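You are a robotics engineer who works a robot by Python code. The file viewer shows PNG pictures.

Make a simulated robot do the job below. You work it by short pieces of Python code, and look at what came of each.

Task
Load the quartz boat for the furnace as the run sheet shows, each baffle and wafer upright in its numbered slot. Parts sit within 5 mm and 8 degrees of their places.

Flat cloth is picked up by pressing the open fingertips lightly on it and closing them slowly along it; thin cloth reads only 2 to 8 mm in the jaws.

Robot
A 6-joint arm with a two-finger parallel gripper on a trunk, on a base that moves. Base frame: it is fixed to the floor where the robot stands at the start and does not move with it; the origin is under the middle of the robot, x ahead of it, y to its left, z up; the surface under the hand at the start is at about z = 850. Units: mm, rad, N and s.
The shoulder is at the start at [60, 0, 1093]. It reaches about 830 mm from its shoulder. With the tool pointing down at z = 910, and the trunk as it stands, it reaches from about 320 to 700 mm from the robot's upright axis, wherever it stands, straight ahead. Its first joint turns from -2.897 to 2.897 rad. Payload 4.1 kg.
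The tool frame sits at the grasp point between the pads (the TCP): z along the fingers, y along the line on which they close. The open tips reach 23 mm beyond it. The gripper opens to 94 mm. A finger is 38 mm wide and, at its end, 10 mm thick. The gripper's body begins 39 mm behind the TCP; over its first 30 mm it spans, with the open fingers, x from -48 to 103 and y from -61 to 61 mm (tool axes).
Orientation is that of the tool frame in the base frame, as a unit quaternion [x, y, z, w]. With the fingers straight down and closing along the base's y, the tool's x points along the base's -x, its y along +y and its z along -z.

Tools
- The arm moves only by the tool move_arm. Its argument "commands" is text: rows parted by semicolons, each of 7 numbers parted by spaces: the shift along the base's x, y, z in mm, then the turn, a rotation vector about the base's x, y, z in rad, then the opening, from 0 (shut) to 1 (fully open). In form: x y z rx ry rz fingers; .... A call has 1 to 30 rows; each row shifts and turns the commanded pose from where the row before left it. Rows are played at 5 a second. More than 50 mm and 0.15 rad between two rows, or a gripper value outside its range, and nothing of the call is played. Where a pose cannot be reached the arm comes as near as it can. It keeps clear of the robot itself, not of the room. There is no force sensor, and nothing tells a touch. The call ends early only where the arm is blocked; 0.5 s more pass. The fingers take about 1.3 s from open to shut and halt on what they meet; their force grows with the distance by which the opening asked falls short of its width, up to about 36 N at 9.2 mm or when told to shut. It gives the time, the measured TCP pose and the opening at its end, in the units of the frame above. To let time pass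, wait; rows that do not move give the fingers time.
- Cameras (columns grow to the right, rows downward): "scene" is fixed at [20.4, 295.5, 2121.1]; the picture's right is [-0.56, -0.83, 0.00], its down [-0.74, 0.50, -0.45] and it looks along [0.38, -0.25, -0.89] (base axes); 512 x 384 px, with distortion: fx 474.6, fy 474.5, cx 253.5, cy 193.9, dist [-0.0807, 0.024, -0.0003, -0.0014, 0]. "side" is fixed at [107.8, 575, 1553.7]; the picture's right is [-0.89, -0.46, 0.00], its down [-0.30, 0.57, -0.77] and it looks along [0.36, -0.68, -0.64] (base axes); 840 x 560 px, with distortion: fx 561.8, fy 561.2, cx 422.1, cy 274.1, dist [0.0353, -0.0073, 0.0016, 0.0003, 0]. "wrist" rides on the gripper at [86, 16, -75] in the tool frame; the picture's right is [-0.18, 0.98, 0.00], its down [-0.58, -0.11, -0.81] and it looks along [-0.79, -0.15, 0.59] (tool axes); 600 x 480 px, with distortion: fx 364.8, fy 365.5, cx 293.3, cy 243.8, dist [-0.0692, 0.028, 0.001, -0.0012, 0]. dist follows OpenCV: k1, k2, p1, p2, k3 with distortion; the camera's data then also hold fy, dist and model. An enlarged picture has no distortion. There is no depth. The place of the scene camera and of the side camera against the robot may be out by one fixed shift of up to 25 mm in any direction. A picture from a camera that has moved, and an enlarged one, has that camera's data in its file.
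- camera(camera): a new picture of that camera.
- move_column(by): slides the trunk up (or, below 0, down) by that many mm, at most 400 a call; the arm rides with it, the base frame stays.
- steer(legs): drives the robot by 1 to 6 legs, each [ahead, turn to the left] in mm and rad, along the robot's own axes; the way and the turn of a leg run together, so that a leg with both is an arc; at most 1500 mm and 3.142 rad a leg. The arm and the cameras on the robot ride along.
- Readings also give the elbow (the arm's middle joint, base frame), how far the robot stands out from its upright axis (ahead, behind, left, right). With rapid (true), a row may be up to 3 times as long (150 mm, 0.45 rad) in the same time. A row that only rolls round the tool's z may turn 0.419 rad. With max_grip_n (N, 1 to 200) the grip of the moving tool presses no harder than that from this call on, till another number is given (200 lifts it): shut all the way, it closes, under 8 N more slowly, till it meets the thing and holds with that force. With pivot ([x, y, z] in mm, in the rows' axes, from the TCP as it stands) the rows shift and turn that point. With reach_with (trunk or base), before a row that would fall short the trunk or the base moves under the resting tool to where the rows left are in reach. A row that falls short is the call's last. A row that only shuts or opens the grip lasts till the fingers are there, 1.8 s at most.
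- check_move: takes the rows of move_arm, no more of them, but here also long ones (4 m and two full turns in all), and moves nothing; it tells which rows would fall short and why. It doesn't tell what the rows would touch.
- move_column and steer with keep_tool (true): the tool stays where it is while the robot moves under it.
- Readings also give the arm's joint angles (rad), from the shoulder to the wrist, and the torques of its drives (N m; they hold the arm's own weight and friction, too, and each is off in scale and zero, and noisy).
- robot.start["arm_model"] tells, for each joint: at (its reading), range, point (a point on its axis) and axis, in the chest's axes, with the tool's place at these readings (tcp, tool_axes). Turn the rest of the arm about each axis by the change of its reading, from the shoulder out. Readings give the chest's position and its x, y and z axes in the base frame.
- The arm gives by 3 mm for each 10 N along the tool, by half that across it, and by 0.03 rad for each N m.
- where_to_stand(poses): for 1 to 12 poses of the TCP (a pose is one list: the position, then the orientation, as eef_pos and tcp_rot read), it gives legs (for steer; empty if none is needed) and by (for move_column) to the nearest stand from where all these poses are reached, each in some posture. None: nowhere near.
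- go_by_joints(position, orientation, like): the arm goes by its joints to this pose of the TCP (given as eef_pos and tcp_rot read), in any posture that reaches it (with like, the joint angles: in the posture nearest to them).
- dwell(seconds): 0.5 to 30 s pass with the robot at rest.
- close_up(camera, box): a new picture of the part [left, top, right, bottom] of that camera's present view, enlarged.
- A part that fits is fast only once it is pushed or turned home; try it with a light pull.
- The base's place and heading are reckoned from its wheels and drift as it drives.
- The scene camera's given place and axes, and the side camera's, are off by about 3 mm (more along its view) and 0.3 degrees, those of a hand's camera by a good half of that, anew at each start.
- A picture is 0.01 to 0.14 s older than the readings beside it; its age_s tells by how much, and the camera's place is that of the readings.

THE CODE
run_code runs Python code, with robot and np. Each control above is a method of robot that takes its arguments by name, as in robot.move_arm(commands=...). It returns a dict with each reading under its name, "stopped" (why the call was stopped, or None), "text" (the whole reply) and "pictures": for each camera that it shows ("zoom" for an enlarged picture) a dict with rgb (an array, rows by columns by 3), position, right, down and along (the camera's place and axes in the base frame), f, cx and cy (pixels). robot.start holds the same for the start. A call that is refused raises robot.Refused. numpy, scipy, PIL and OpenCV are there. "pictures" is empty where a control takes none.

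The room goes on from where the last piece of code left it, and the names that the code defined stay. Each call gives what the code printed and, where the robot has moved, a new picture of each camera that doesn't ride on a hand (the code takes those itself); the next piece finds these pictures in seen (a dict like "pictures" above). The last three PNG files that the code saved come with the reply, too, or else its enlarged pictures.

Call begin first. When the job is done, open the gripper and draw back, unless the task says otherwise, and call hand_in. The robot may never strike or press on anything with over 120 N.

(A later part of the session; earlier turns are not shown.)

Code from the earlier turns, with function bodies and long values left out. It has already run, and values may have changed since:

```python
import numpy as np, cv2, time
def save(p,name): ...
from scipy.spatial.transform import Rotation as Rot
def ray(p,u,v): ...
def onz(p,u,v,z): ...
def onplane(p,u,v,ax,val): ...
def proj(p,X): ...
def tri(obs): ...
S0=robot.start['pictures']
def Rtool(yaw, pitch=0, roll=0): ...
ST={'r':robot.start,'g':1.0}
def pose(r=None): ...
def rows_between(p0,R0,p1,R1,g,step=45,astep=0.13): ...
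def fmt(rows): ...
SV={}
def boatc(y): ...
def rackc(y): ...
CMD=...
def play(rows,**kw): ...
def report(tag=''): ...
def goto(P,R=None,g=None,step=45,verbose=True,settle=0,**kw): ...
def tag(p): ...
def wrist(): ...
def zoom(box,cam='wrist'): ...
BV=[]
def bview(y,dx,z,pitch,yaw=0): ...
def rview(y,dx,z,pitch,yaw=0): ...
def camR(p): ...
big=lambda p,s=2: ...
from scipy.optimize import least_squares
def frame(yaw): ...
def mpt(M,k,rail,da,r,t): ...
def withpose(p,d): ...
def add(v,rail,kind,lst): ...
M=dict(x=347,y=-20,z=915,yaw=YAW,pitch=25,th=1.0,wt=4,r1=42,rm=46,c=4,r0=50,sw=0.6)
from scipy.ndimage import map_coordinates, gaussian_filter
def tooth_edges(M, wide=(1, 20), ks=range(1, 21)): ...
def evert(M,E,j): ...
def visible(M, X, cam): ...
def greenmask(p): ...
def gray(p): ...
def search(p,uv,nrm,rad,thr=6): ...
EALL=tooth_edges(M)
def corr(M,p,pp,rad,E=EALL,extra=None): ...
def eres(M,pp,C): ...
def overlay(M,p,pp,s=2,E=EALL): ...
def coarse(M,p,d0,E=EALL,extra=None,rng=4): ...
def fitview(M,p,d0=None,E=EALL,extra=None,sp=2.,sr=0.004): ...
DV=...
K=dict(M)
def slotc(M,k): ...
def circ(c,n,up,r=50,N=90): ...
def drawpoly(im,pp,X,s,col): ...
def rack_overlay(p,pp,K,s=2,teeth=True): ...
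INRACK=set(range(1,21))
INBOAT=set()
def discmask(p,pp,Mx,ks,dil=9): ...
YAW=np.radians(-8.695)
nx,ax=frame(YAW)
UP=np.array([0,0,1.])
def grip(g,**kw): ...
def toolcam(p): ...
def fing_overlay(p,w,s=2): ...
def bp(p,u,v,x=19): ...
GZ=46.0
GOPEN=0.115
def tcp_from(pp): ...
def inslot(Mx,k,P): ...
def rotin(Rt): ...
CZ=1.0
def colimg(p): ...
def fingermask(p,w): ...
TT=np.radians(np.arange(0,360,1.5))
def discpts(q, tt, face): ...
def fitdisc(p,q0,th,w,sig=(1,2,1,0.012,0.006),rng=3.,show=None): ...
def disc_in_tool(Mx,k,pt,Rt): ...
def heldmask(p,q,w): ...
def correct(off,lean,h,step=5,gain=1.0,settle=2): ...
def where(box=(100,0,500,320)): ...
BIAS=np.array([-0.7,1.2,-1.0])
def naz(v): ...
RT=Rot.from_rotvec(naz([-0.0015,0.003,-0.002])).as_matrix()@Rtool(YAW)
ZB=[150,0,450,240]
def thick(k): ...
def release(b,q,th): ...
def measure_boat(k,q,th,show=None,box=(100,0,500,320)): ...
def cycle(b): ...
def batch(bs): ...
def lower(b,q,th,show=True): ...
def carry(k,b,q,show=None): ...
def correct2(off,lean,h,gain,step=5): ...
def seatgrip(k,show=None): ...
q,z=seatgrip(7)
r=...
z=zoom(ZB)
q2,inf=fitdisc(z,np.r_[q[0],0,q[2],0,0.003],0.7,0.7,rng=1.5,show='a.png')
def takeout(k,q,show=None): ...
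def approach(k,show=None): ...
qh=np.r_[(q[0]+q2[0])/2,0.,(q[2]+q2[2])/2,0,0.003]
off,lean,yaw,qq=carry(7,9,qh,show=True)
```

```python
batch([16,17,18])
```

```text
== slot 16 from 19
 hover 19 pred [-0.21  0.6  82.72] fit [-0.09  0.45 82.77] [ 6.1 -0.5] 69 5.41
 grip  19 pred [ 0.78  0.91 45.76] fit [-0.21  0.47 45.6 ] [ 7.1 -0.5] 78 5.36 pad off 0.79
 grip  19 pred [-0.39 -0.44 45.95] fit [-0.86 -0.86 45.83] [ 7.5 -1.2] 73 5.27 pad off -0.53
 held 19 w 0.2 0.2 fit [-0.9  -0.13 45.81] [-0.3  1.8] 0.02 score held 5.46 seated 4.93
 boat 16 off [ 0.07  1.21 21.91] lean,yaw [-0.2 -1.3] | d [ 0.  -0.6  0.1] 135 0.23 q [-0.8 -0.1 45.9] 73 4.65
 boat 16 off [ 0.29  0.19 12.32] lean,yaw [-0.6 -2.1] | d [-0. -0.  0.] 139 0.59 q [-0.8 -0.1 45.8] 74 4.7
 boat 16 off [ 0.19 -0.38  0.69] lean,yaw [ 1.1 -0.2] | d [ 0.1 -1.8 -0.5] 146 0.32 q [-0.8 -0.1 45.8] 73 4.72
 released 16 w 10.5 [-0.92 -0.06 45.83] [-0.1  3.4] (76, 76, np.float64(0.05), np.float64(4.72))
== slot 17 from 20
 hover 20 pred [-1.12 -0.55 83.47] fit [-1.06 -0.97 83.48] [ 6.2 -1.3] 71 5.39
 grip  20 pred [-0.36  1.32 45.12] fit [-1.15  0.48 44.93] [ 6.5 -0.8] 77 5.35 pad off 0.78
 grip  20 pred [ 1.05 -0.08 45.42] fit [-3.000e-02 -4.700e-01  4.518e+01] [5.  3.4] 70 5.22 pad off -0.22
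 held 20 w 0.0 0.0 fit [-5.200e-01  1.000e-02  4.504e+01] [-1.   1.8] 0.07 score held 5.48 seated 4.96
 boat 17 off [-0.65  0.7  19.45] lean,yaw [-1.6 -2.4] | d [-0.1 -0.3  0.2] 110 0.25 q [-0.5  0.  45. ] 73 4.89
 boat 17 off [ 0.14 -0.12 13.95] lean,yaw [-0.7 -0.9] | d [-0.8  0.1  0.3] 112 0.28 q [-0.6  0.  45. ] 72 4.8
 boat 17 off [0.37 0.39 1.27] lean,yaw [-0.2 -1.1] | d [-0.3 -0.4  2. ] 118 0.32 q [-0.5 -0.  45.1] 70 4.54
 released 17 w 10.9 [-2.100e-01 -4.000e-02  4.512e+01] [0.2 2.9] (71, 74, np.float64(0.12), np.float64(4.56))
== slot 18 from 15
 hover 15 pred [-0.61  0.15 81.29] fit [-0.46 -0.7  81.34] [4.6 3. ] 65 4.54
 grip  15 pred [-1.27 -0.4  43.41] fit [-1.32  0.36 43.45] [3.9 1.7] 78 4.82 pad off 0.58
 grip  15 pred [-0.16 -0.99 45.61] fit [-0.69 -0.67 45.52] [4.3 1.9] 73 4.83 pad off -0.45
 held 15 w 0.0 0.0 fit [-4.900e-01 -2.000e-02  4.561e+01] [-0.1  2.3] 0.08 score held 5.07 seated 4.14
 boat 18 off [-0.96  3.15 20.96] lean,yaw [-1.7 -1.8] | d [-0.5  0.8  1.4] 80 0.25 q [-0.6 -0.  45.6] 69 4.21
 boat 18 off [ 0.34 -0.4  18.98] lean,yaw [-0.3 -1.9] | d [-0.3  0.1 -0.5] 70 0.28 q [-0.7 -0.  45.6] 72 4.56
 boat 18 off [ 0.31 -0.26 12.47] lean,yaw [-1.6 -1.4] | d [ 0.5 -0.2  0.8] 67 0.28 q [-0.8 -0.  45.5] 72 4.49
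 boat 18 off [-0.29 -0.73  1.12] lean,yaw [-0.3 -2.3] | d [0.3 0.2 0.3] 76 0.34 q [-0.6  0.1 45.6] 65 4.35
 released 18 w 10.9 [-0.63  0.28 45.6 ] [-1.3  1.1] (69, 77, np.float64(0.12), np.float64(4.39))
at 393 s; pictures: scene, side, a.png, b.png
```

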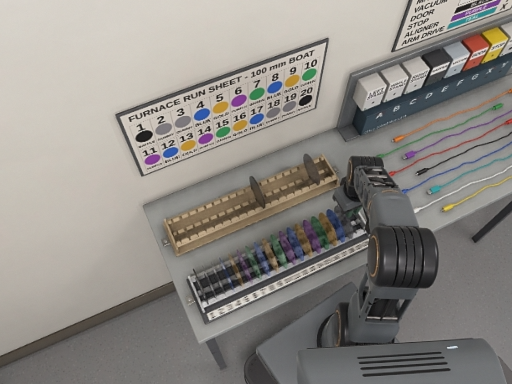

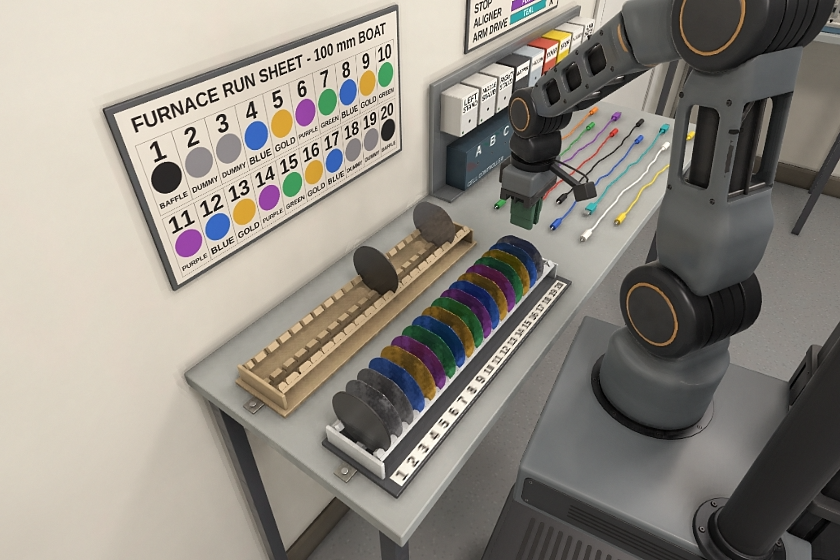

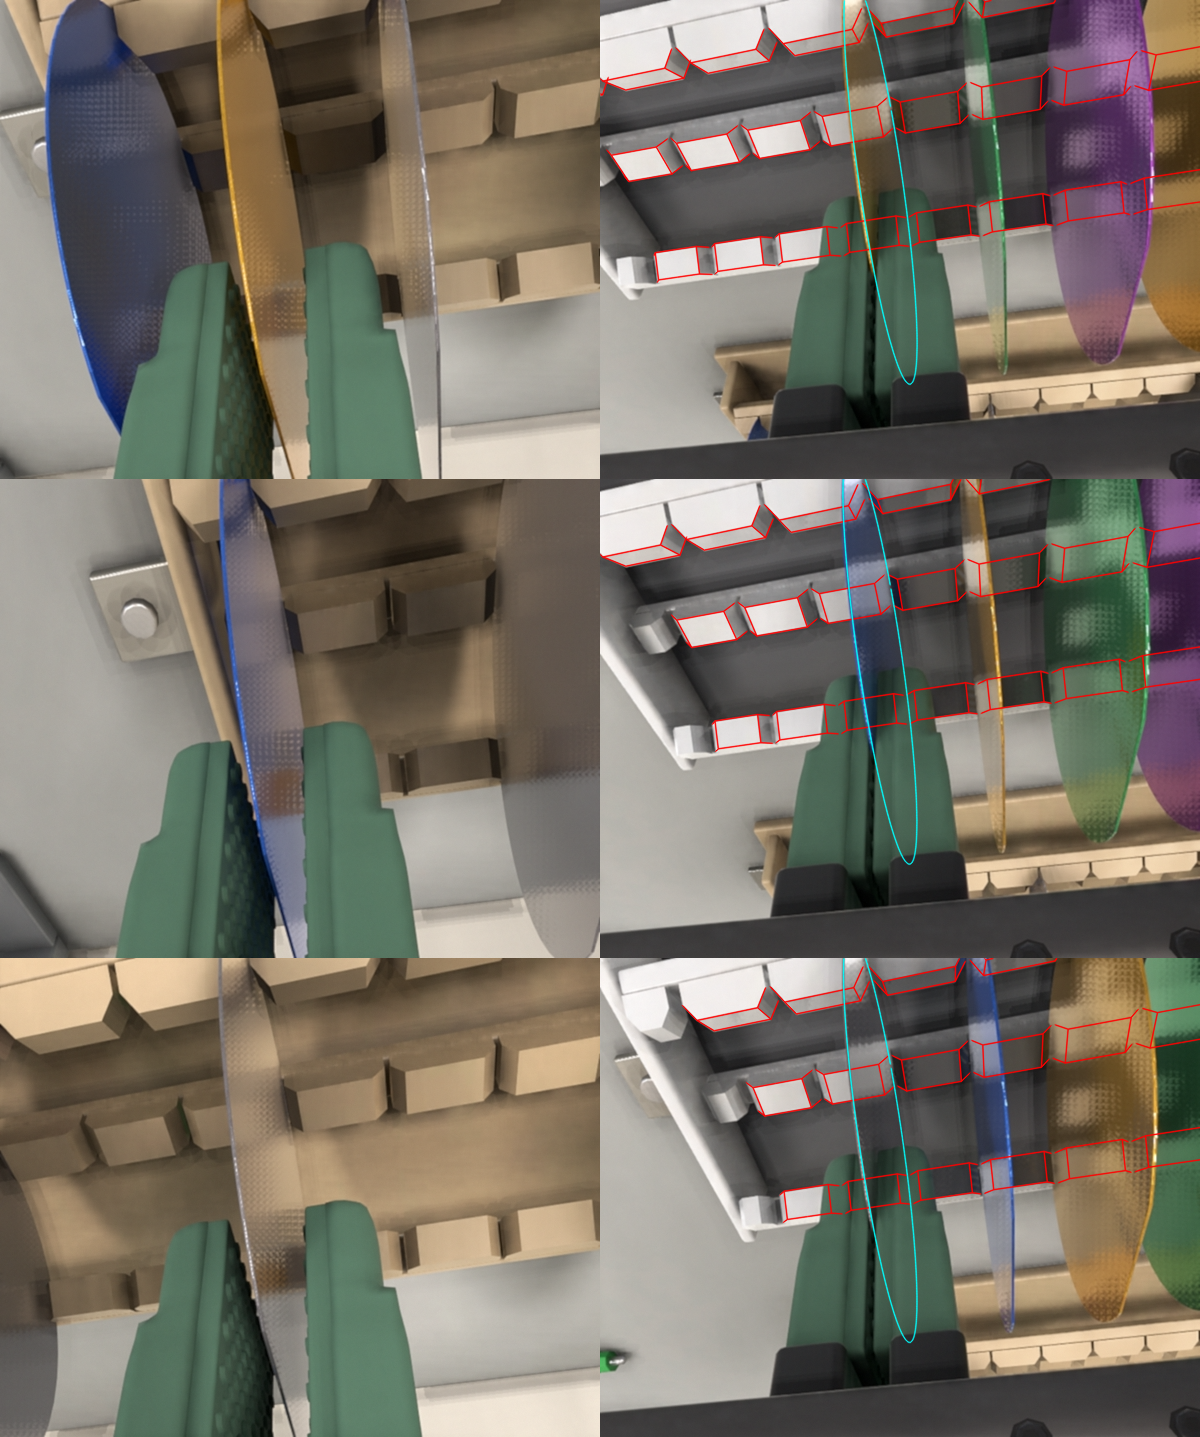

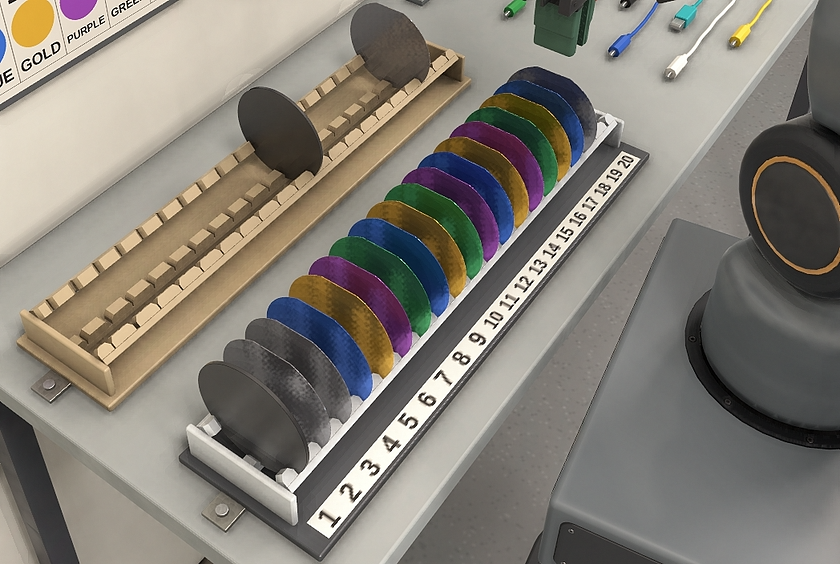

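```python
def lower(b,q,th,show=True,nmin=25):
    for it in range(4):
        off,lean,yaw,qq,(n_,e)=measure_boat(b,q,th)
        assert n_>nmin and e<0.7 and abs(off[1])<5 and abs(off[0])<4 and abs(qq[1])<0.8 and off[2]>16,'hover'
        if abs(off[1]+38*lean)<1.3 and abs(off[0])<1.5: break
        correct2(off,lean,19,0.7)
    correct2(off,lean,12.5,0.6)
    for it in range(4):
        off,lean,yaw,qq,(n_,e)=measure_boat(b,q,th)
        assert n_>nmin and e<0.7 and abs(off[1])<2.6 and abs(off[0])<3 and abs(qq[1])<0.8,'entry'
        if abs(off[1]+38*lean)<0.7 or it==3: break
        correct2(off,lean,12.5,0.6)
    correct2(off,lean,1.2,0.5,step=3)
    off,lean,yaw,qq,(n_,e)=measure_boat(b,q,th,show=show)
    return off,lean,yaw,qq
batch([19])
q,z=approach(11); q2,inf=takeout(11,q)
qh=np.r_[(q[0]+q2[0])/2,-0.15,(q[2]+q2[2])/2,0,0.003]
assert 1.8<ST['r']['width']<3.5 and abs(q2[1])<0.8
INRACK.discard(11)
goto(np.r_[CMD['p'][:2],K['z']+GZ+120],step=30,verbose=False)
c=slotc(M,20)-naz([BIAS[0],0.9,BIAS[2]])+nx*qh[0]+UP*(qh[2]+CZ)
goto(c+UP*120,step=35,verbose=False,settle=1)
goto(c+UP*22,step=25,settle=2)
off,lean,yaw,qq,_=measure_boat(20,qh,3,show=True)
save(cv2.resize(ST['im_boat'],None,fx=2,fy=2),'c.png')
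```

```text
== slot 19 from 18
 hover 18 pred [ 1.21 -3.25 82.53] fit [ 1.04 -1.93 82.5 ] [6.9 1.1] 68 4.48
 hover 18 pred [ 0.42 -1.73 82.95] fit [ 0.28 -0.69 82.93] [6.6 1.2] 67 4.69
 grip  18 pred [ 0.68 -0.36 44.75] fit [ 3.000e-02 -7.200e-01  4.464e+01] [6.  1.3] 72 4.76 pad off -0.44
 held 18 w 0.0 0.0 fit [1.900e-01 2.000e-02 4.474e+01] [0.1 1.6] 0.14 score held 4.66 seated 3.66
 boat 19 off [ 0.24  1.52 22.13] lean,yaw [ 0.5 -3.2] | d [-0.5  0.6  0.3] 23 0.29 q [-0.  -0.  44.6] 71 4.62
Traceback (most recent call last):
  File "code28", line 16, in batch
    for b in bs: ims.append(cycle(b))
                            ~~~~~^^^
  File "code28", line 9, in cycle
    off,lean,yaw,qq=carry(k,b,qh,show=True)
                    ~~~~~^^^^^^^^^^^^^^^^^^
  File "code30", line 23, in carry
    return lower(b,q,th,show)
  File "code37", line 5, in lower
    assert n_>nmin and e<0.7 and abs(off[1])<5 and abs(off[0])<4 and abs(qq[1])<0.8 and off[2]>16,'hover'
           ^^^^^^^^^^^^^^^^^^^^^^^^^^^^^^^^^^^^^^^^^^^^^^^^^^^^^^^^^^^^^^^^^^^^^^^^^^^^^^^^^^^^^^
AssertionError: hover
at 404 s; pictures: scene, side, b.png
```

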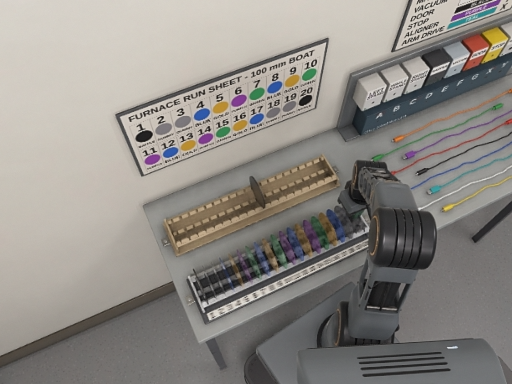

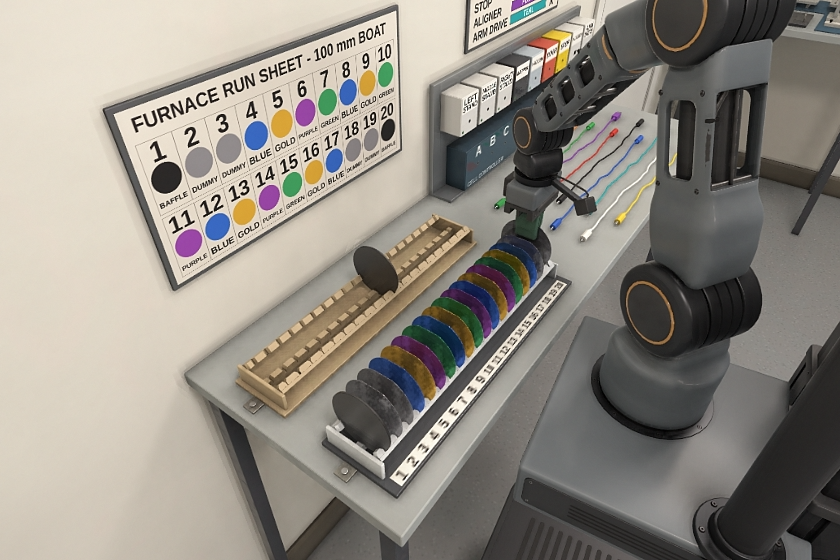

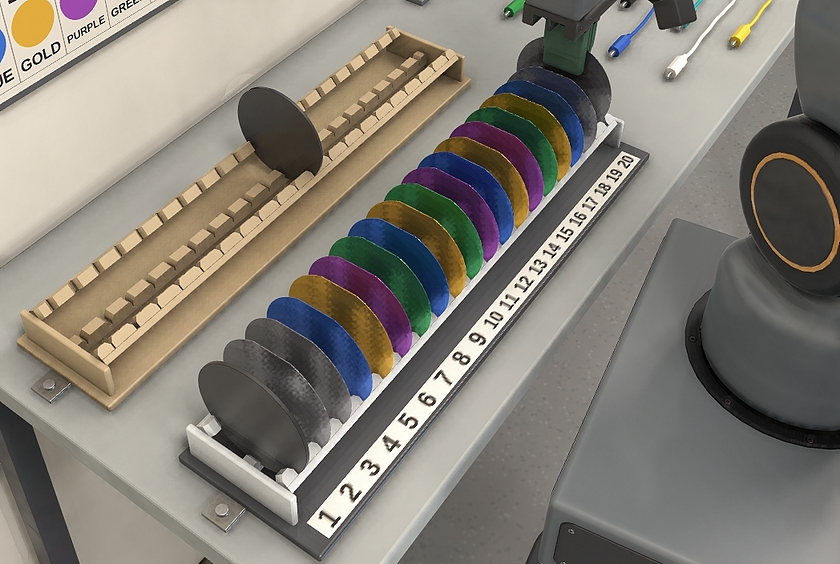

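```python
qh=ST['qh']
h=lambda u:(u+.5)/2-.5
p0=withpose(BV[0][1],DV[0]);p5=withpose(BV[5][1],DV[5])
def res(x):
    A=np.array([M['x'],M['y'],M['z']])+nx*x[2]+UP*x[1]
    return np.r_[proj(p0,A+ax*x[0])[0]-[h(993),h(618)],proj(p5,A-ax*x[0])[0]-[h(530),h(662)],(proj(SV['b20'],A-ax*x[0])[0]-[254,163])*0.5,x[2]*2]
s=least_squares(res,[275,-60,0]);print(s.x,s.fun.round(1))
BOLT=np.array([M['x'],M['y'],M['z']])+nx*s.x[2]+UP*s.x[1]-ax*s.x[0]
ex=[]
for rail in (-1,0,1):
    for t in (-1,1): ex.append((20,rail,-1,1,1,t,0,2,t,0))
    ex.append((20,rail,-1,1,2,-1,0,2,1,0))
EEND=np.r_[EALL,np.array(ex,float)]
_search=search
def search(p,uv,nrm,rad,thr=2.5): return _search(p,uv,nrm,rad,thr)
def measure_boat(k,q,th,show=None,box=(130,0,430,240)):
    z=zoom(box); z['mask']=np.zeros(z['rgb'].shape[:2],bool)
    mk=heldmask(z,q,th)|discmask(z,z,M,INBOAT,13)
    d,C,e=fitview(M,z,E=EEND,extra=mk,sp=1.,sr=0.0012); pp=withpose(z,d); pt,Rt=tcp_from(pp)
    qq,inf=fitdisc(zoom(ZB),q,th,th,rng=1.0,sig=(0.7,1,0.7,0.006,0.004))
    c=pt+Rt@q[:3]; nn=Rt@Rot.from_rotvec([q[3],0,q[4]]).apply([0,1,0])
    off=inslot(M,k,c)-[0,0,CZ]; lean=nn[2]; yaw=-nn@nx
    print(' boat',k,'off',off.round(2),'lean,yaw',np.round([lean*1e3,yaw*1e3],1),'| d',d[:3].round(1),len(C[0]),round(e,2),'q',qq[:3].round(1),inf[0],float(inf[3]))
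    im=overlay(M,z,pp,s=2,E=EEND); drawpoly(im,toolcam(z),discpts(q,TT,0),2,(0,255,255)); drawpoly(im,pp,circ(BOLT,nx,ax,4.5),2,(255,0,0)); ST['im_big']=im; ST['im_boat']=cv2.resize(im,z['rgb'].shape[1::-1])
    assert np.abs(d[:3]).max()<3.2,'pose fit'
    return off,lean,yaw,qq,(len(C[0]),e)
off,lean,yaw,qq,_=measure_boat(19,qh,0.7);save(ST['im_big'],'a.png')
```

```text
[ 2.77127606e+02 -6.30285282e+01  8.77559512e-04] [ 0.  -0.   0.   0.3  0.  -1.1  0. ]
 boat 19 off [ 0.29  1.63 21.93] lean,yaw [-0.9 -2.8] | d [-0.5  0.8 -0. ] 56 0.34 q [-0.1 -0.  44.6] 71 4.45
at 404 s; pictures: a.png
```

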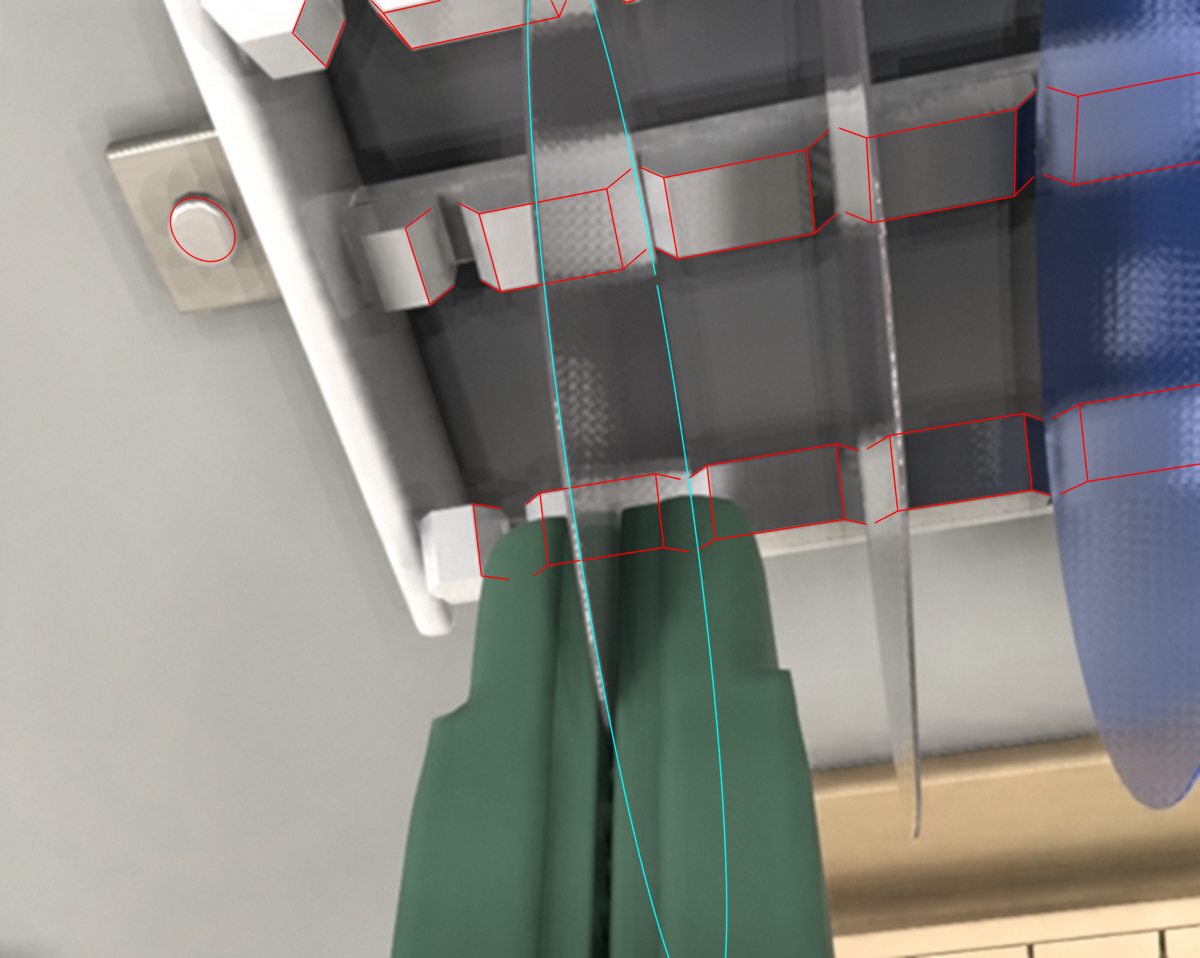

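```python
off,lean,yaw,qq=lower(19,qh,0.7)
assert abs(off[1])<1.3 and -1<off[2]<3.2 and abs(qq[1])<0.9
release(19,qh,0.7); save(ST['im_boat'],'a.png')
q,z=approach(11); q2,inf=takeout(11,q)
qh=np.r_[(q[0]+q2[0])/2,-0.15,(q[2]+q2[2])/2,0,0.003]
assert 1.8<ST['r']['width']<3.5 and abs(q2[1])<0.8
INRACK.discard(11)
goto(np.r_[CMD['p'][:2],K['z']+GZ+120],step=30,verbose=False)
c=slotc(M,20)-naz([BIAS[0],1.2,BIAS[2]])+nx*qh[0]+UP*(qh[2]+CZ)
goto(c+UP*120,step=35,verbose=False,settle=1)
goto(c+UP*22,step=25,settle=2)
off,lean,yaw,qq,_=measure_boat(20,qh,3,show=True)
save(ST['im_big'],'c.png')
```

```text
boat 19 off [ 0.29  1.61 21.92] lean,yaw [-0.7 -2.9] | d [-0.5  0.8 -0. ] 57 0.34 q [-0.  -0.  44.6] 71 4.43
 boat 19 off [ 0.55  0.27 18.46] lean,yaw [-0.1 -3.2] | d [-0.4 -0.  -0.1] 46 0.4 q [-0.1 -0.  44.6] 70 4.56
 boat 19 off [-1.000e-02 -5.700e-01  1.223e+01] lean,yaw [-0.6 -2.3] | d [-0.8  0.2  0.3] 52 0.48 q [-0.3 -0.  44.6] 72 4.39
 boat 19 off [-0.69  0.08  1.28] lean,yaw [ 0.2 -1.4] | d [-0.8 -2.1  0.3] 53 0.5 q [-0.3  0.3 44.6] 61 4.16
 released 19 w 11.1 [-3.000e-02  3.900e-01  4.467e+01] [4.9 7.5] (68, 77, np.float64(0.12), np.float64(4.25))
 hover 11 pred [-0.27 -0.31 82.77] fit [-4.300e-01 -8.000e-02  8.146e+01] [1.7 1. ] 89 4.73
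 grip  11 pred [ 1.36 -1.16 44.  ] fit [ 0.84 -0.71 43.41] [-0.9  4.5] 94 4.42 pad off -0.64
 grip  11 pred [-0.32  0.36 44.72] fit [-2.800e-01  4.000e-02  4.382e+01] [-1.9  4. ] 108 4.7 pad off 0.08
 held 11 w 2.8 2.8 fit [ 0.49  0.05 43.51] [0.5 4. ] 0.08 score held 4.76 seated 3.7
 at [ 314.9 -242.4  982.7] err [ 1.  -0.8 -3.9] rot [1. 1. 2.] w 2.8 t 422.9 chz 1092.3
 boat 20 off [ 0.39 -1.02 18.84] lean,yaw [ 0.1 -1.2] | d [ 1.5 -0.4  0.4] 32 0.25 q [ 0.3 -0.  43.7] 91 4.65
at 423 s; pictures: scene, side, a.png, c.png
```

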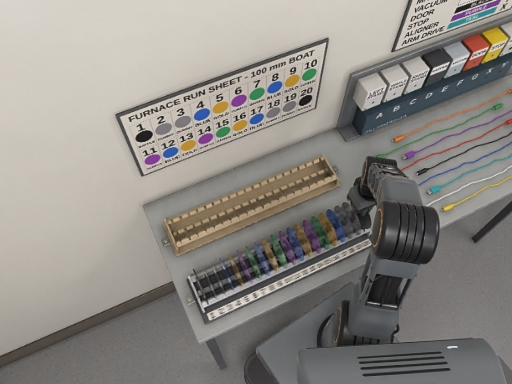

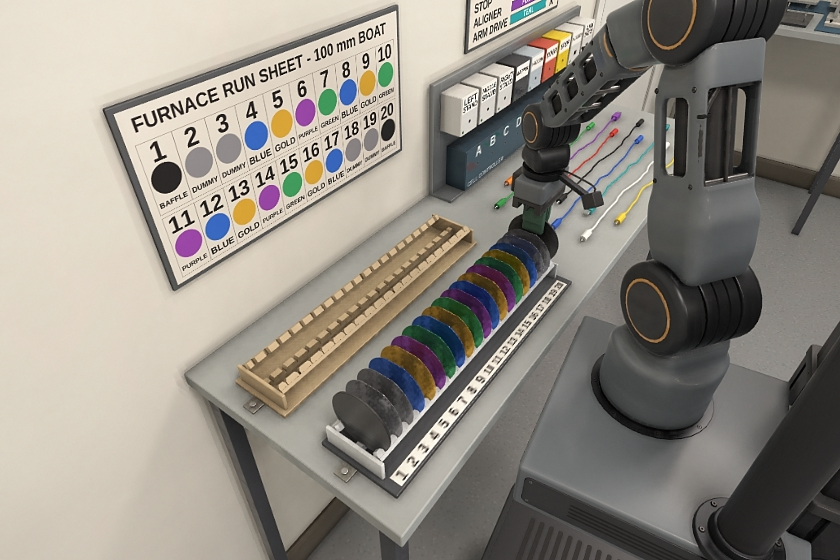

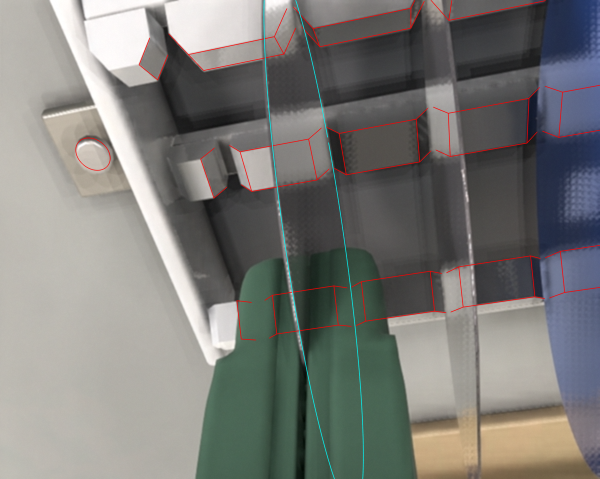

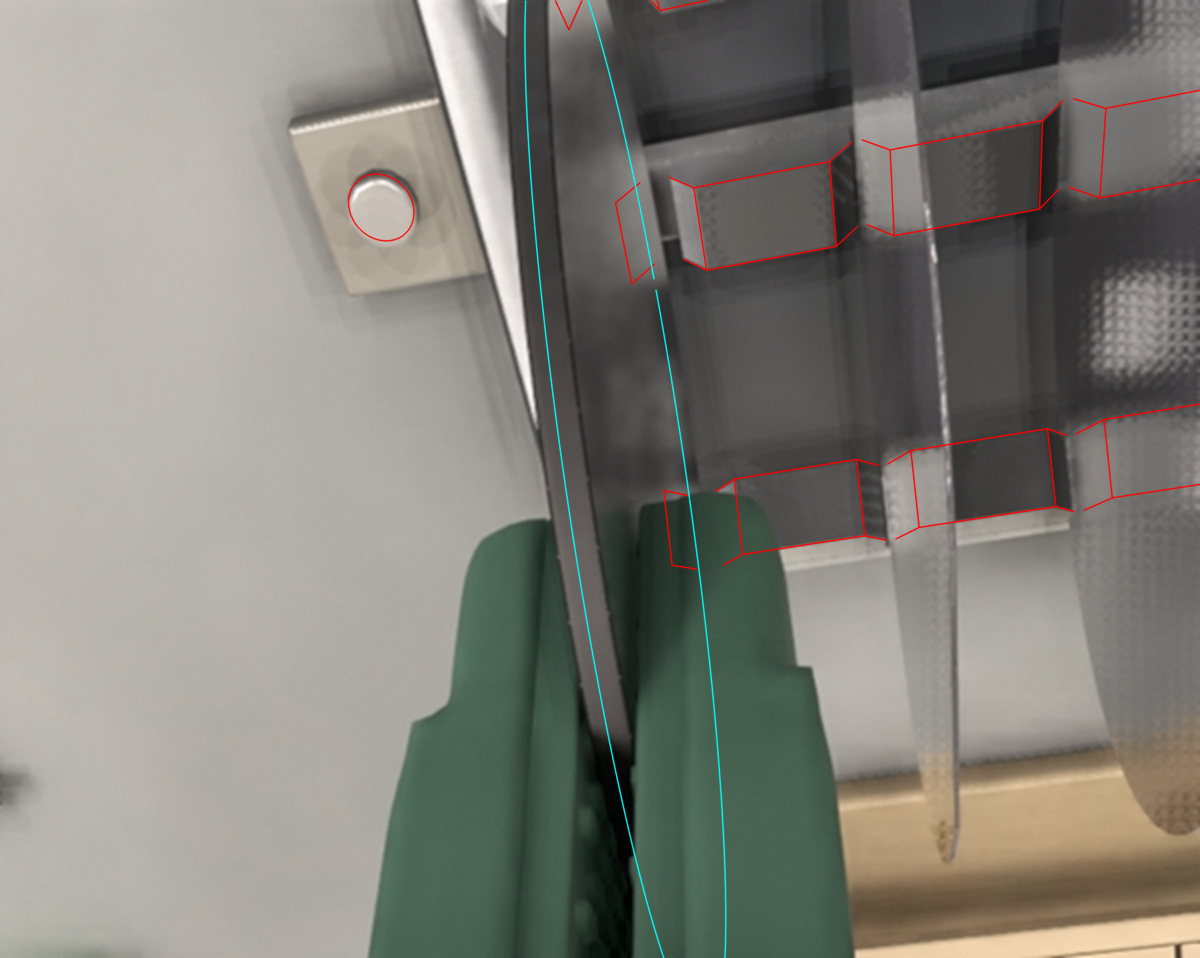

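```python
off,lean,yaw,qq=lower(20,qh,3.0,nmin=15)
assert abs(off[1])<1.3 and -1<off[2]<3.2 and abs(qq[1])<0.9
release(20,qh,3.0)
goto(np.r_[CMD['p'][:2],1060],step=25)
FV=[]
for k in (19,15.5,12,8.5,5,2):
    goto(slotc(M,k)-nx*20+UP*150,Rtool(YAW,np.radians(22)),g=1.0,settle=2)
    FV.append((k,wrist(),zoom([150,0,450,240])))
ims=[]
for k,w,z in FV:
    im=z['rgb'].copy()
    for j in range(1,21): drawpoly(im,z,circ(slotc(M,j)+UP*CZ,nx,UP),1,(0,255,255))
    ims.append(im[::-1,::-1])
ims=ims[::-1]
save(np.vstack([np.hstack(ims[0:2]),np.hstack(ims[2:4]),np.hstack(ims[4:6])]),'a.png')
raw=[z['rgb'][::-1,::-1] for k,w,z in FV][::-1]
save(np.vstack([np.hstack(raw[0:2]),np.hstack(raw[2:4]),np.hstack(raw[4:6])]),'b.png')
```

```text
boat 20 off [ 0.35 -1.03 18.9 ] lean,yaw [ 0.1 -1.2] | d [ 1.5 -0.4  0.4] 31 0.27 q [ 0.3 -0.  43.7] 93 4.63
 boat 20 off [-0.1  -2.8  13.79] lean,yaw [ 0.5 -1.2] | d [-1.7 -2.7 -0.6] 24 0.56 q [ 0.3  0.1 43.8] 92 4.78
Traceback (most recent call last):
  File "code40", line 2, in <module>
    off,lean,yaw,qq=lower(20,qh,3.0,nmin=15)
                    ~~~~~^^^^^^^^^^^^^^^^^^^
  File "code37", line 11, in lower
    assert n_>nmin and e<0.7 and abs(off[1])<2.6 and abs(off[0])<3 and abs(qq[1])<0.8,'entry'
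           ^^^^^^^^^^^^^^^^^^^^^^^^^^^^^^^^^^^^^^^^^^^^^^^^^^^^^^^^^^^^^^^^^^^^^^^^^^
AssertionError: entry
at 424 s; pictures: scene, side, 795_zoom.png, 797_zoom.png, 798_zoom.png
```

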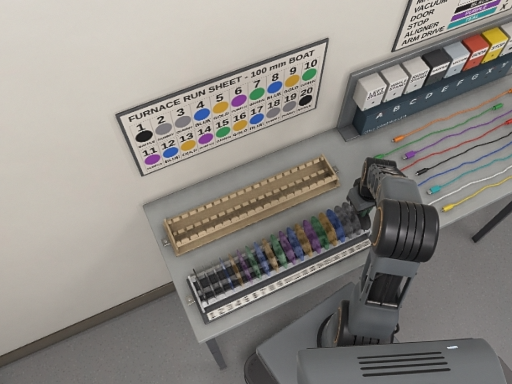

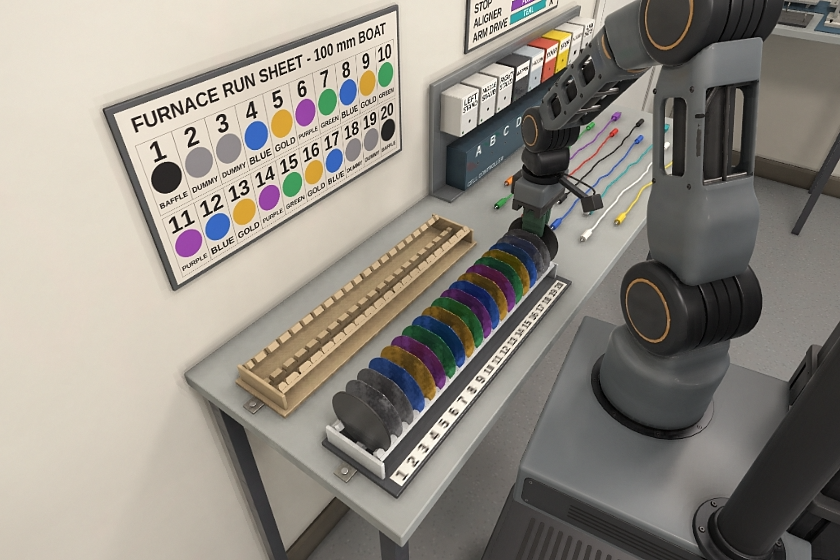

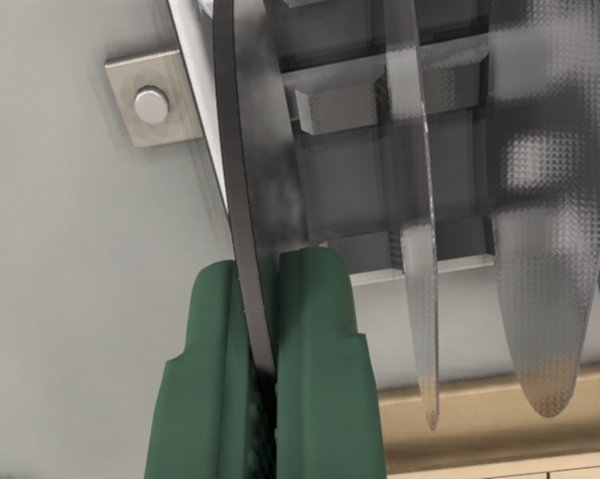

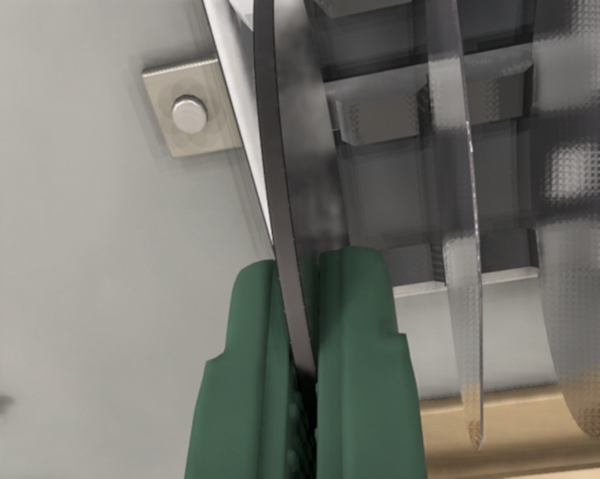

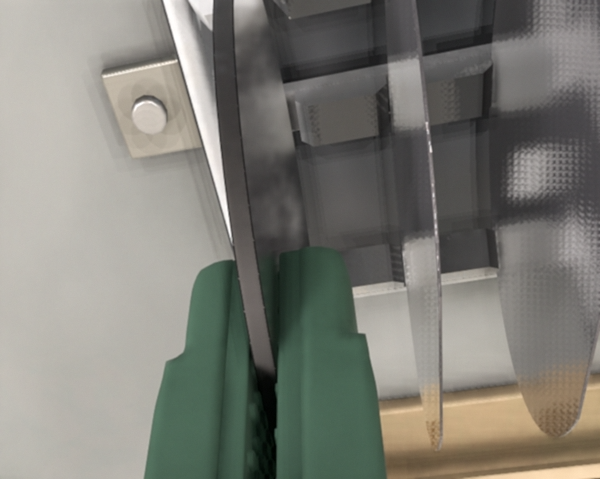

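```python
old=ST['im_big'].copy()
def boltfit(z):
    X=circ(BOLT,nx,ax,4.5,40)[:-1]; g=gray(z); best=(-1e9,None)
    for da in np.arange(-4,4.01,0.1):
        for dn in np.arange(-4,4.01,0.2):
            dd=ax*da+nx*dn
            ui=proj(z,BOLT+(X-BOLT)*0.88-dd);uo=proj(z,BOLT+(X-BOLT)*1.2-dd)
            sc=(map_coordinates(g,[ui[:,1],ui[:,0]],order=1)-map_coordinates(g,[uo[:,1],uo[:,0]],order=1)).mean()
            if sc>best[0]: best=(sc,dd)
    return np.r_[best[1],0,0,0],best[0]
def measure_boat(k,q,th,show=None,box=(130,0,430,240)):
    z=zoom(box); z['mask']=np.zeros(z['rgb'].shape[:2],bool)
    mk=heldmask(z,q,th)|discmask(z,z,M,INBOAT,13)
    d0,sc=boltfit(z)
    d,C,e=fitview(M,z,d0=d0,E=EEND,extra=mk,sp=1.,sr=0.0012); pp=withpose(z,d); pt,Rt=tcp_from(pp)
    qq,inf=fitdisc(zoom(ZB),q,th,th,rng=1.0,sig=(0.7,1,0.7,0.006,0.004))
    c=pt+Rt@q[:3]; nn=Rt@Rot.from_rotvec([q[3],0,q[4]]).apply([0,1,0])
    off=inslot(M,k,c)-[0,0,CZ]; lean=nn[2]; yaw=-nn@nx
    print(' boat',k,'off',off.round(2),'lean,yaw',np.round([lean*1e3,yaw*1e3],1),'| bolt d',d0[:3].round(1),round(sc),'d',d[:3].round(1),len(C[0]),round(e,2),'q',qq[:3].round(1),inf[0],float(inf[3]))
    im=overlay(M,z,pp,s=2,E=EEND); drawpoly(im,toolcam(z),discpts(q,TT,0),2,(0,255,255)); drawpoly(im,pp,circ(BOLT,nx,ax,4.5),2,(255,0,0)); ST['im_big']=im
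    assert abs((d-d0)[:3]@ax)<1.0,'bolt and teeth disagree'
    return off,lean,yaw,qq,(len(C[0]),e)
save(old[:600],'a.png')
try: off,lean,yaw,qq,_=measure_boat(20,qh,3)
finally: save(ST['im_big'][:600],'b.png')
report()
```

```text
boat 20 off [-0.35 -1.02 14.24] lean,yaw [ 0.1 -0.9] | bolt d [-2.3 -0.5 -0. ] 62 d [-1.7 -0.8 -0.2] 29 0.49 q [ 0.3  0.1 43.8] 92 4.75
 at [ 314.  -242.7  977. ] err [ 0.2 -1.7 -3.2] rot [1. 1. 2.] w 2.8 t 423.7 chz 1092.3
at 424 s; pictures: a.png, b.png
```

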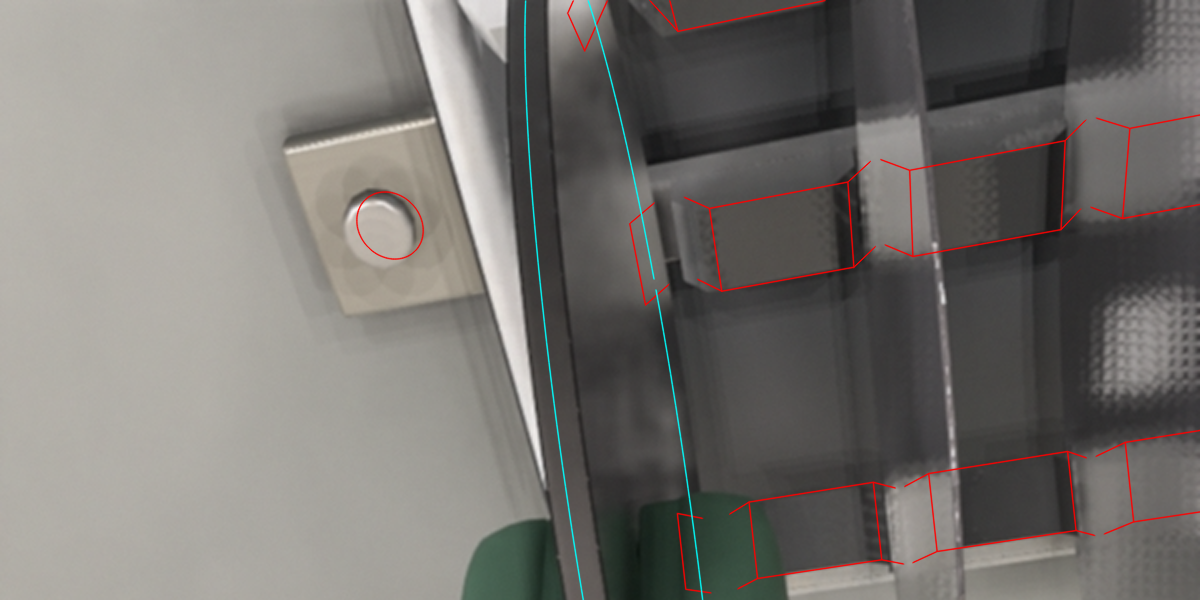

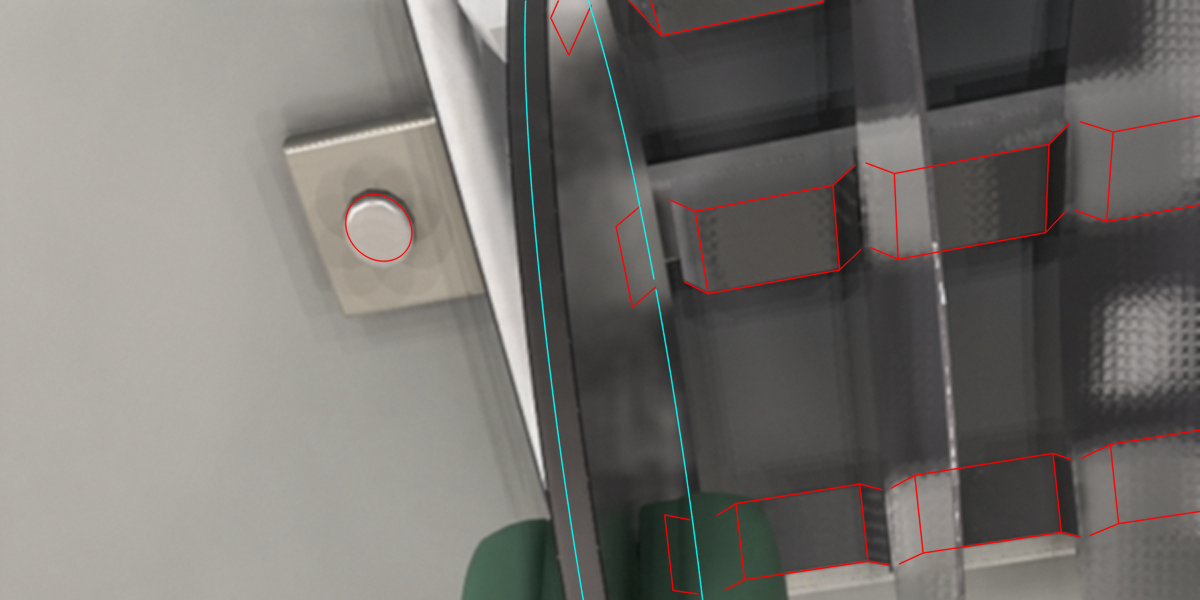

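```python
off[2]=13.7
correct2(off,lean,11.5,0.7)
off,lean,yaw,qq,_=measure_boat(20,qh,3);report()
assert abs(off[1])<1.6
off[2]=(off[2]+pose()[0][2]-qh[2]-M['z']-CZ)/2
correct2(off,lean,1.2,0.5,step=3)
try: off,lean,yaw,qq,_=measure_boat(20,qh,3)
finally: save(ST['im_big'],'a.png');report();print(ST['r']['joint torques'])
```

```text
boat 20 off [ 0.14 -0.11 12.65] lean,yaw [ 1.7 -1. ] | bolt d [-0.9 -0.4 -0. ] 66 d [-0.4 -0.7 -0.4] 27 0.42 q [ 0.2  0.1 43.7] 91 4.73
 at [ 314.8 -242.   975.2] err [ 0.7 -1.7 -2.8] rot [1. 1. 2.] w 2.8 t 424.4 chz 1092.3
 boat 20 off [-1.13  0.38  2.64] lean,yaw [ 0.8 -0. ] | bolt d [-1.1  0.5  0. ] 65 d [-0.7  0.2  0.2] 39 0.37 q [ 0.1  0.  43.7] 90 4.62
 at [ 314.2 -240.5  965.4] err [ 0.1 -0.2 -2. ] rot [1. 1. 2.] w 2.8 t 425.7 chz 1092.3
[-0.23, -11.59, -0.09, -4.76, 0.18, 0.05, 0.0]
at 426 s; pictures: scene, side, a.png
```

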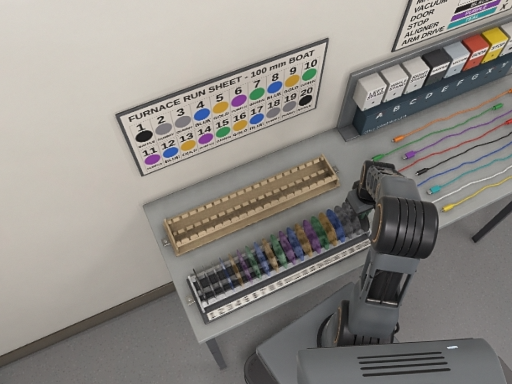

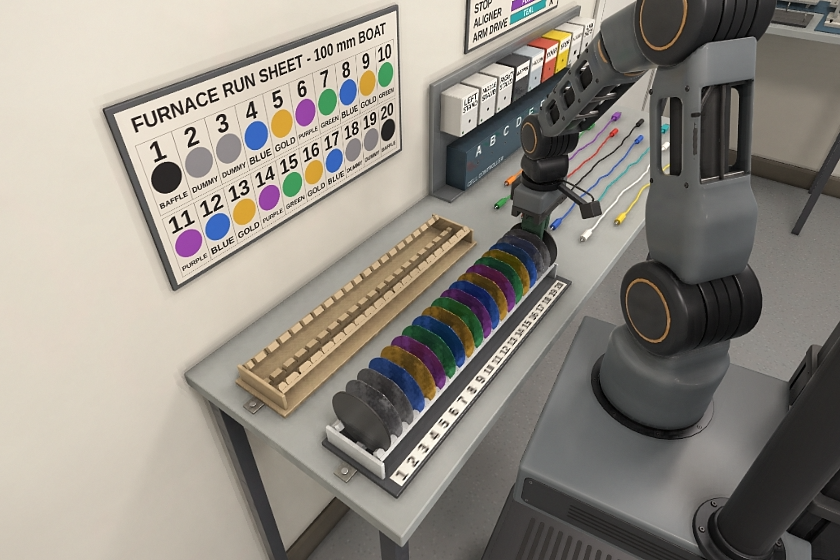

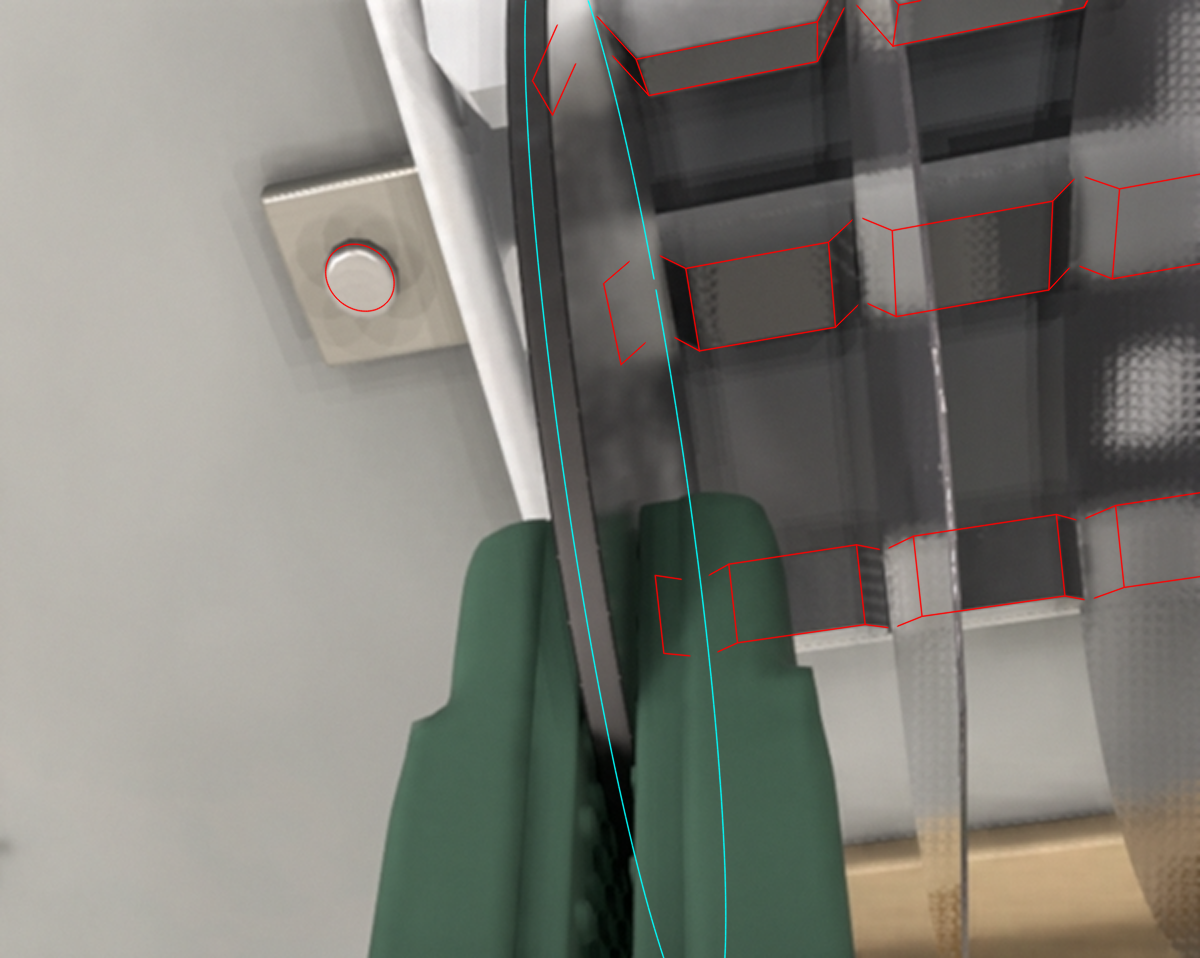

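```python
release(20,qh,3.0)
goto(np.r_[CMD['p'][:2],1065],step=25)
grip(1.0)
FV=[]
for k in (19,15.5,12,8.5,5,2):
    goto(slotc(M,k)-nx*35+UP*150,Rtool(YAW,np.radians(22)),g=1.0,settle=2)
    FV.append((k,wrist(),zoom([150,0,450,240])))
ims=[]
for k,w,z in FV:
    im=z['rgb'].copy()
    for j in range(1,21): drawpoly(im,z,circ(slotc(M,j)+UP*CZ,nx,UP),1,(0,255,255))
    ims.append(im[::-1,::-1])
ims=ims[::-1]
save(np.vstack([np.hstack(ims[0:2]),np.hstack(ims[2:4]),np.hstack(ims[4:6])]),'a.png')
raw=[z['rgb'][::-1,::-1] for k,w,z in FV][::-1]
save(np.vstack([np.hstack(raw[0:2]),np.hstack(raw[2:4]),np.hstack(raw[4:6])]),'b.png')
```

```text
released 20 w 10.9 [-3.000e-02  8.000e-02  4.373e+01] [3.3 9.2] (103, 112, np.float64(0.18), np.float64(4.75))
 at [ 313.5 -240.7 1064.8] err [-0.6 -0.4 -0.2] rot [1. 1. 2.] w 10.9 t 429.6 chz 1092.3
 at [ 282.5 -211.1 1068.7] err [ 0.  -0.8 -0.2] rot [ 3. -5.  2.] w 93.8 t 432.5 chz 1092.3
 at [ 295.1 -122.  1065.9] err [-0.6  1.8 -3. ] rot [1. 1. 1.] w 93.8 t 433.4 chz 1092.3
 at [ 308.8  -38.  1067.9] err [-0.1 -0.7 -1. ] rot [4. 1. 2.] w 93.8 t 434.5 chz 1092.3
 at [ 320.    49.5 1067.5] err [-2.1  0.3 -1.4] rot [3. 1. 0.] w 93.8 t 435.7 chz 1092.3
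 at [ 333.2  135.7 1067.7] err [-2.1  0.  -1.2] rot [4. 1. 2.] w 93.8 t 436.6 chz 1092.3
 at [ 345.7  211.  1066.7] err [-1.   1.2 -2.2] rot [2. 1. 3.] w 93.8 t 437.4 chz 1092.3
at 437 s; pictures: scene, side, a.png, b.png
```

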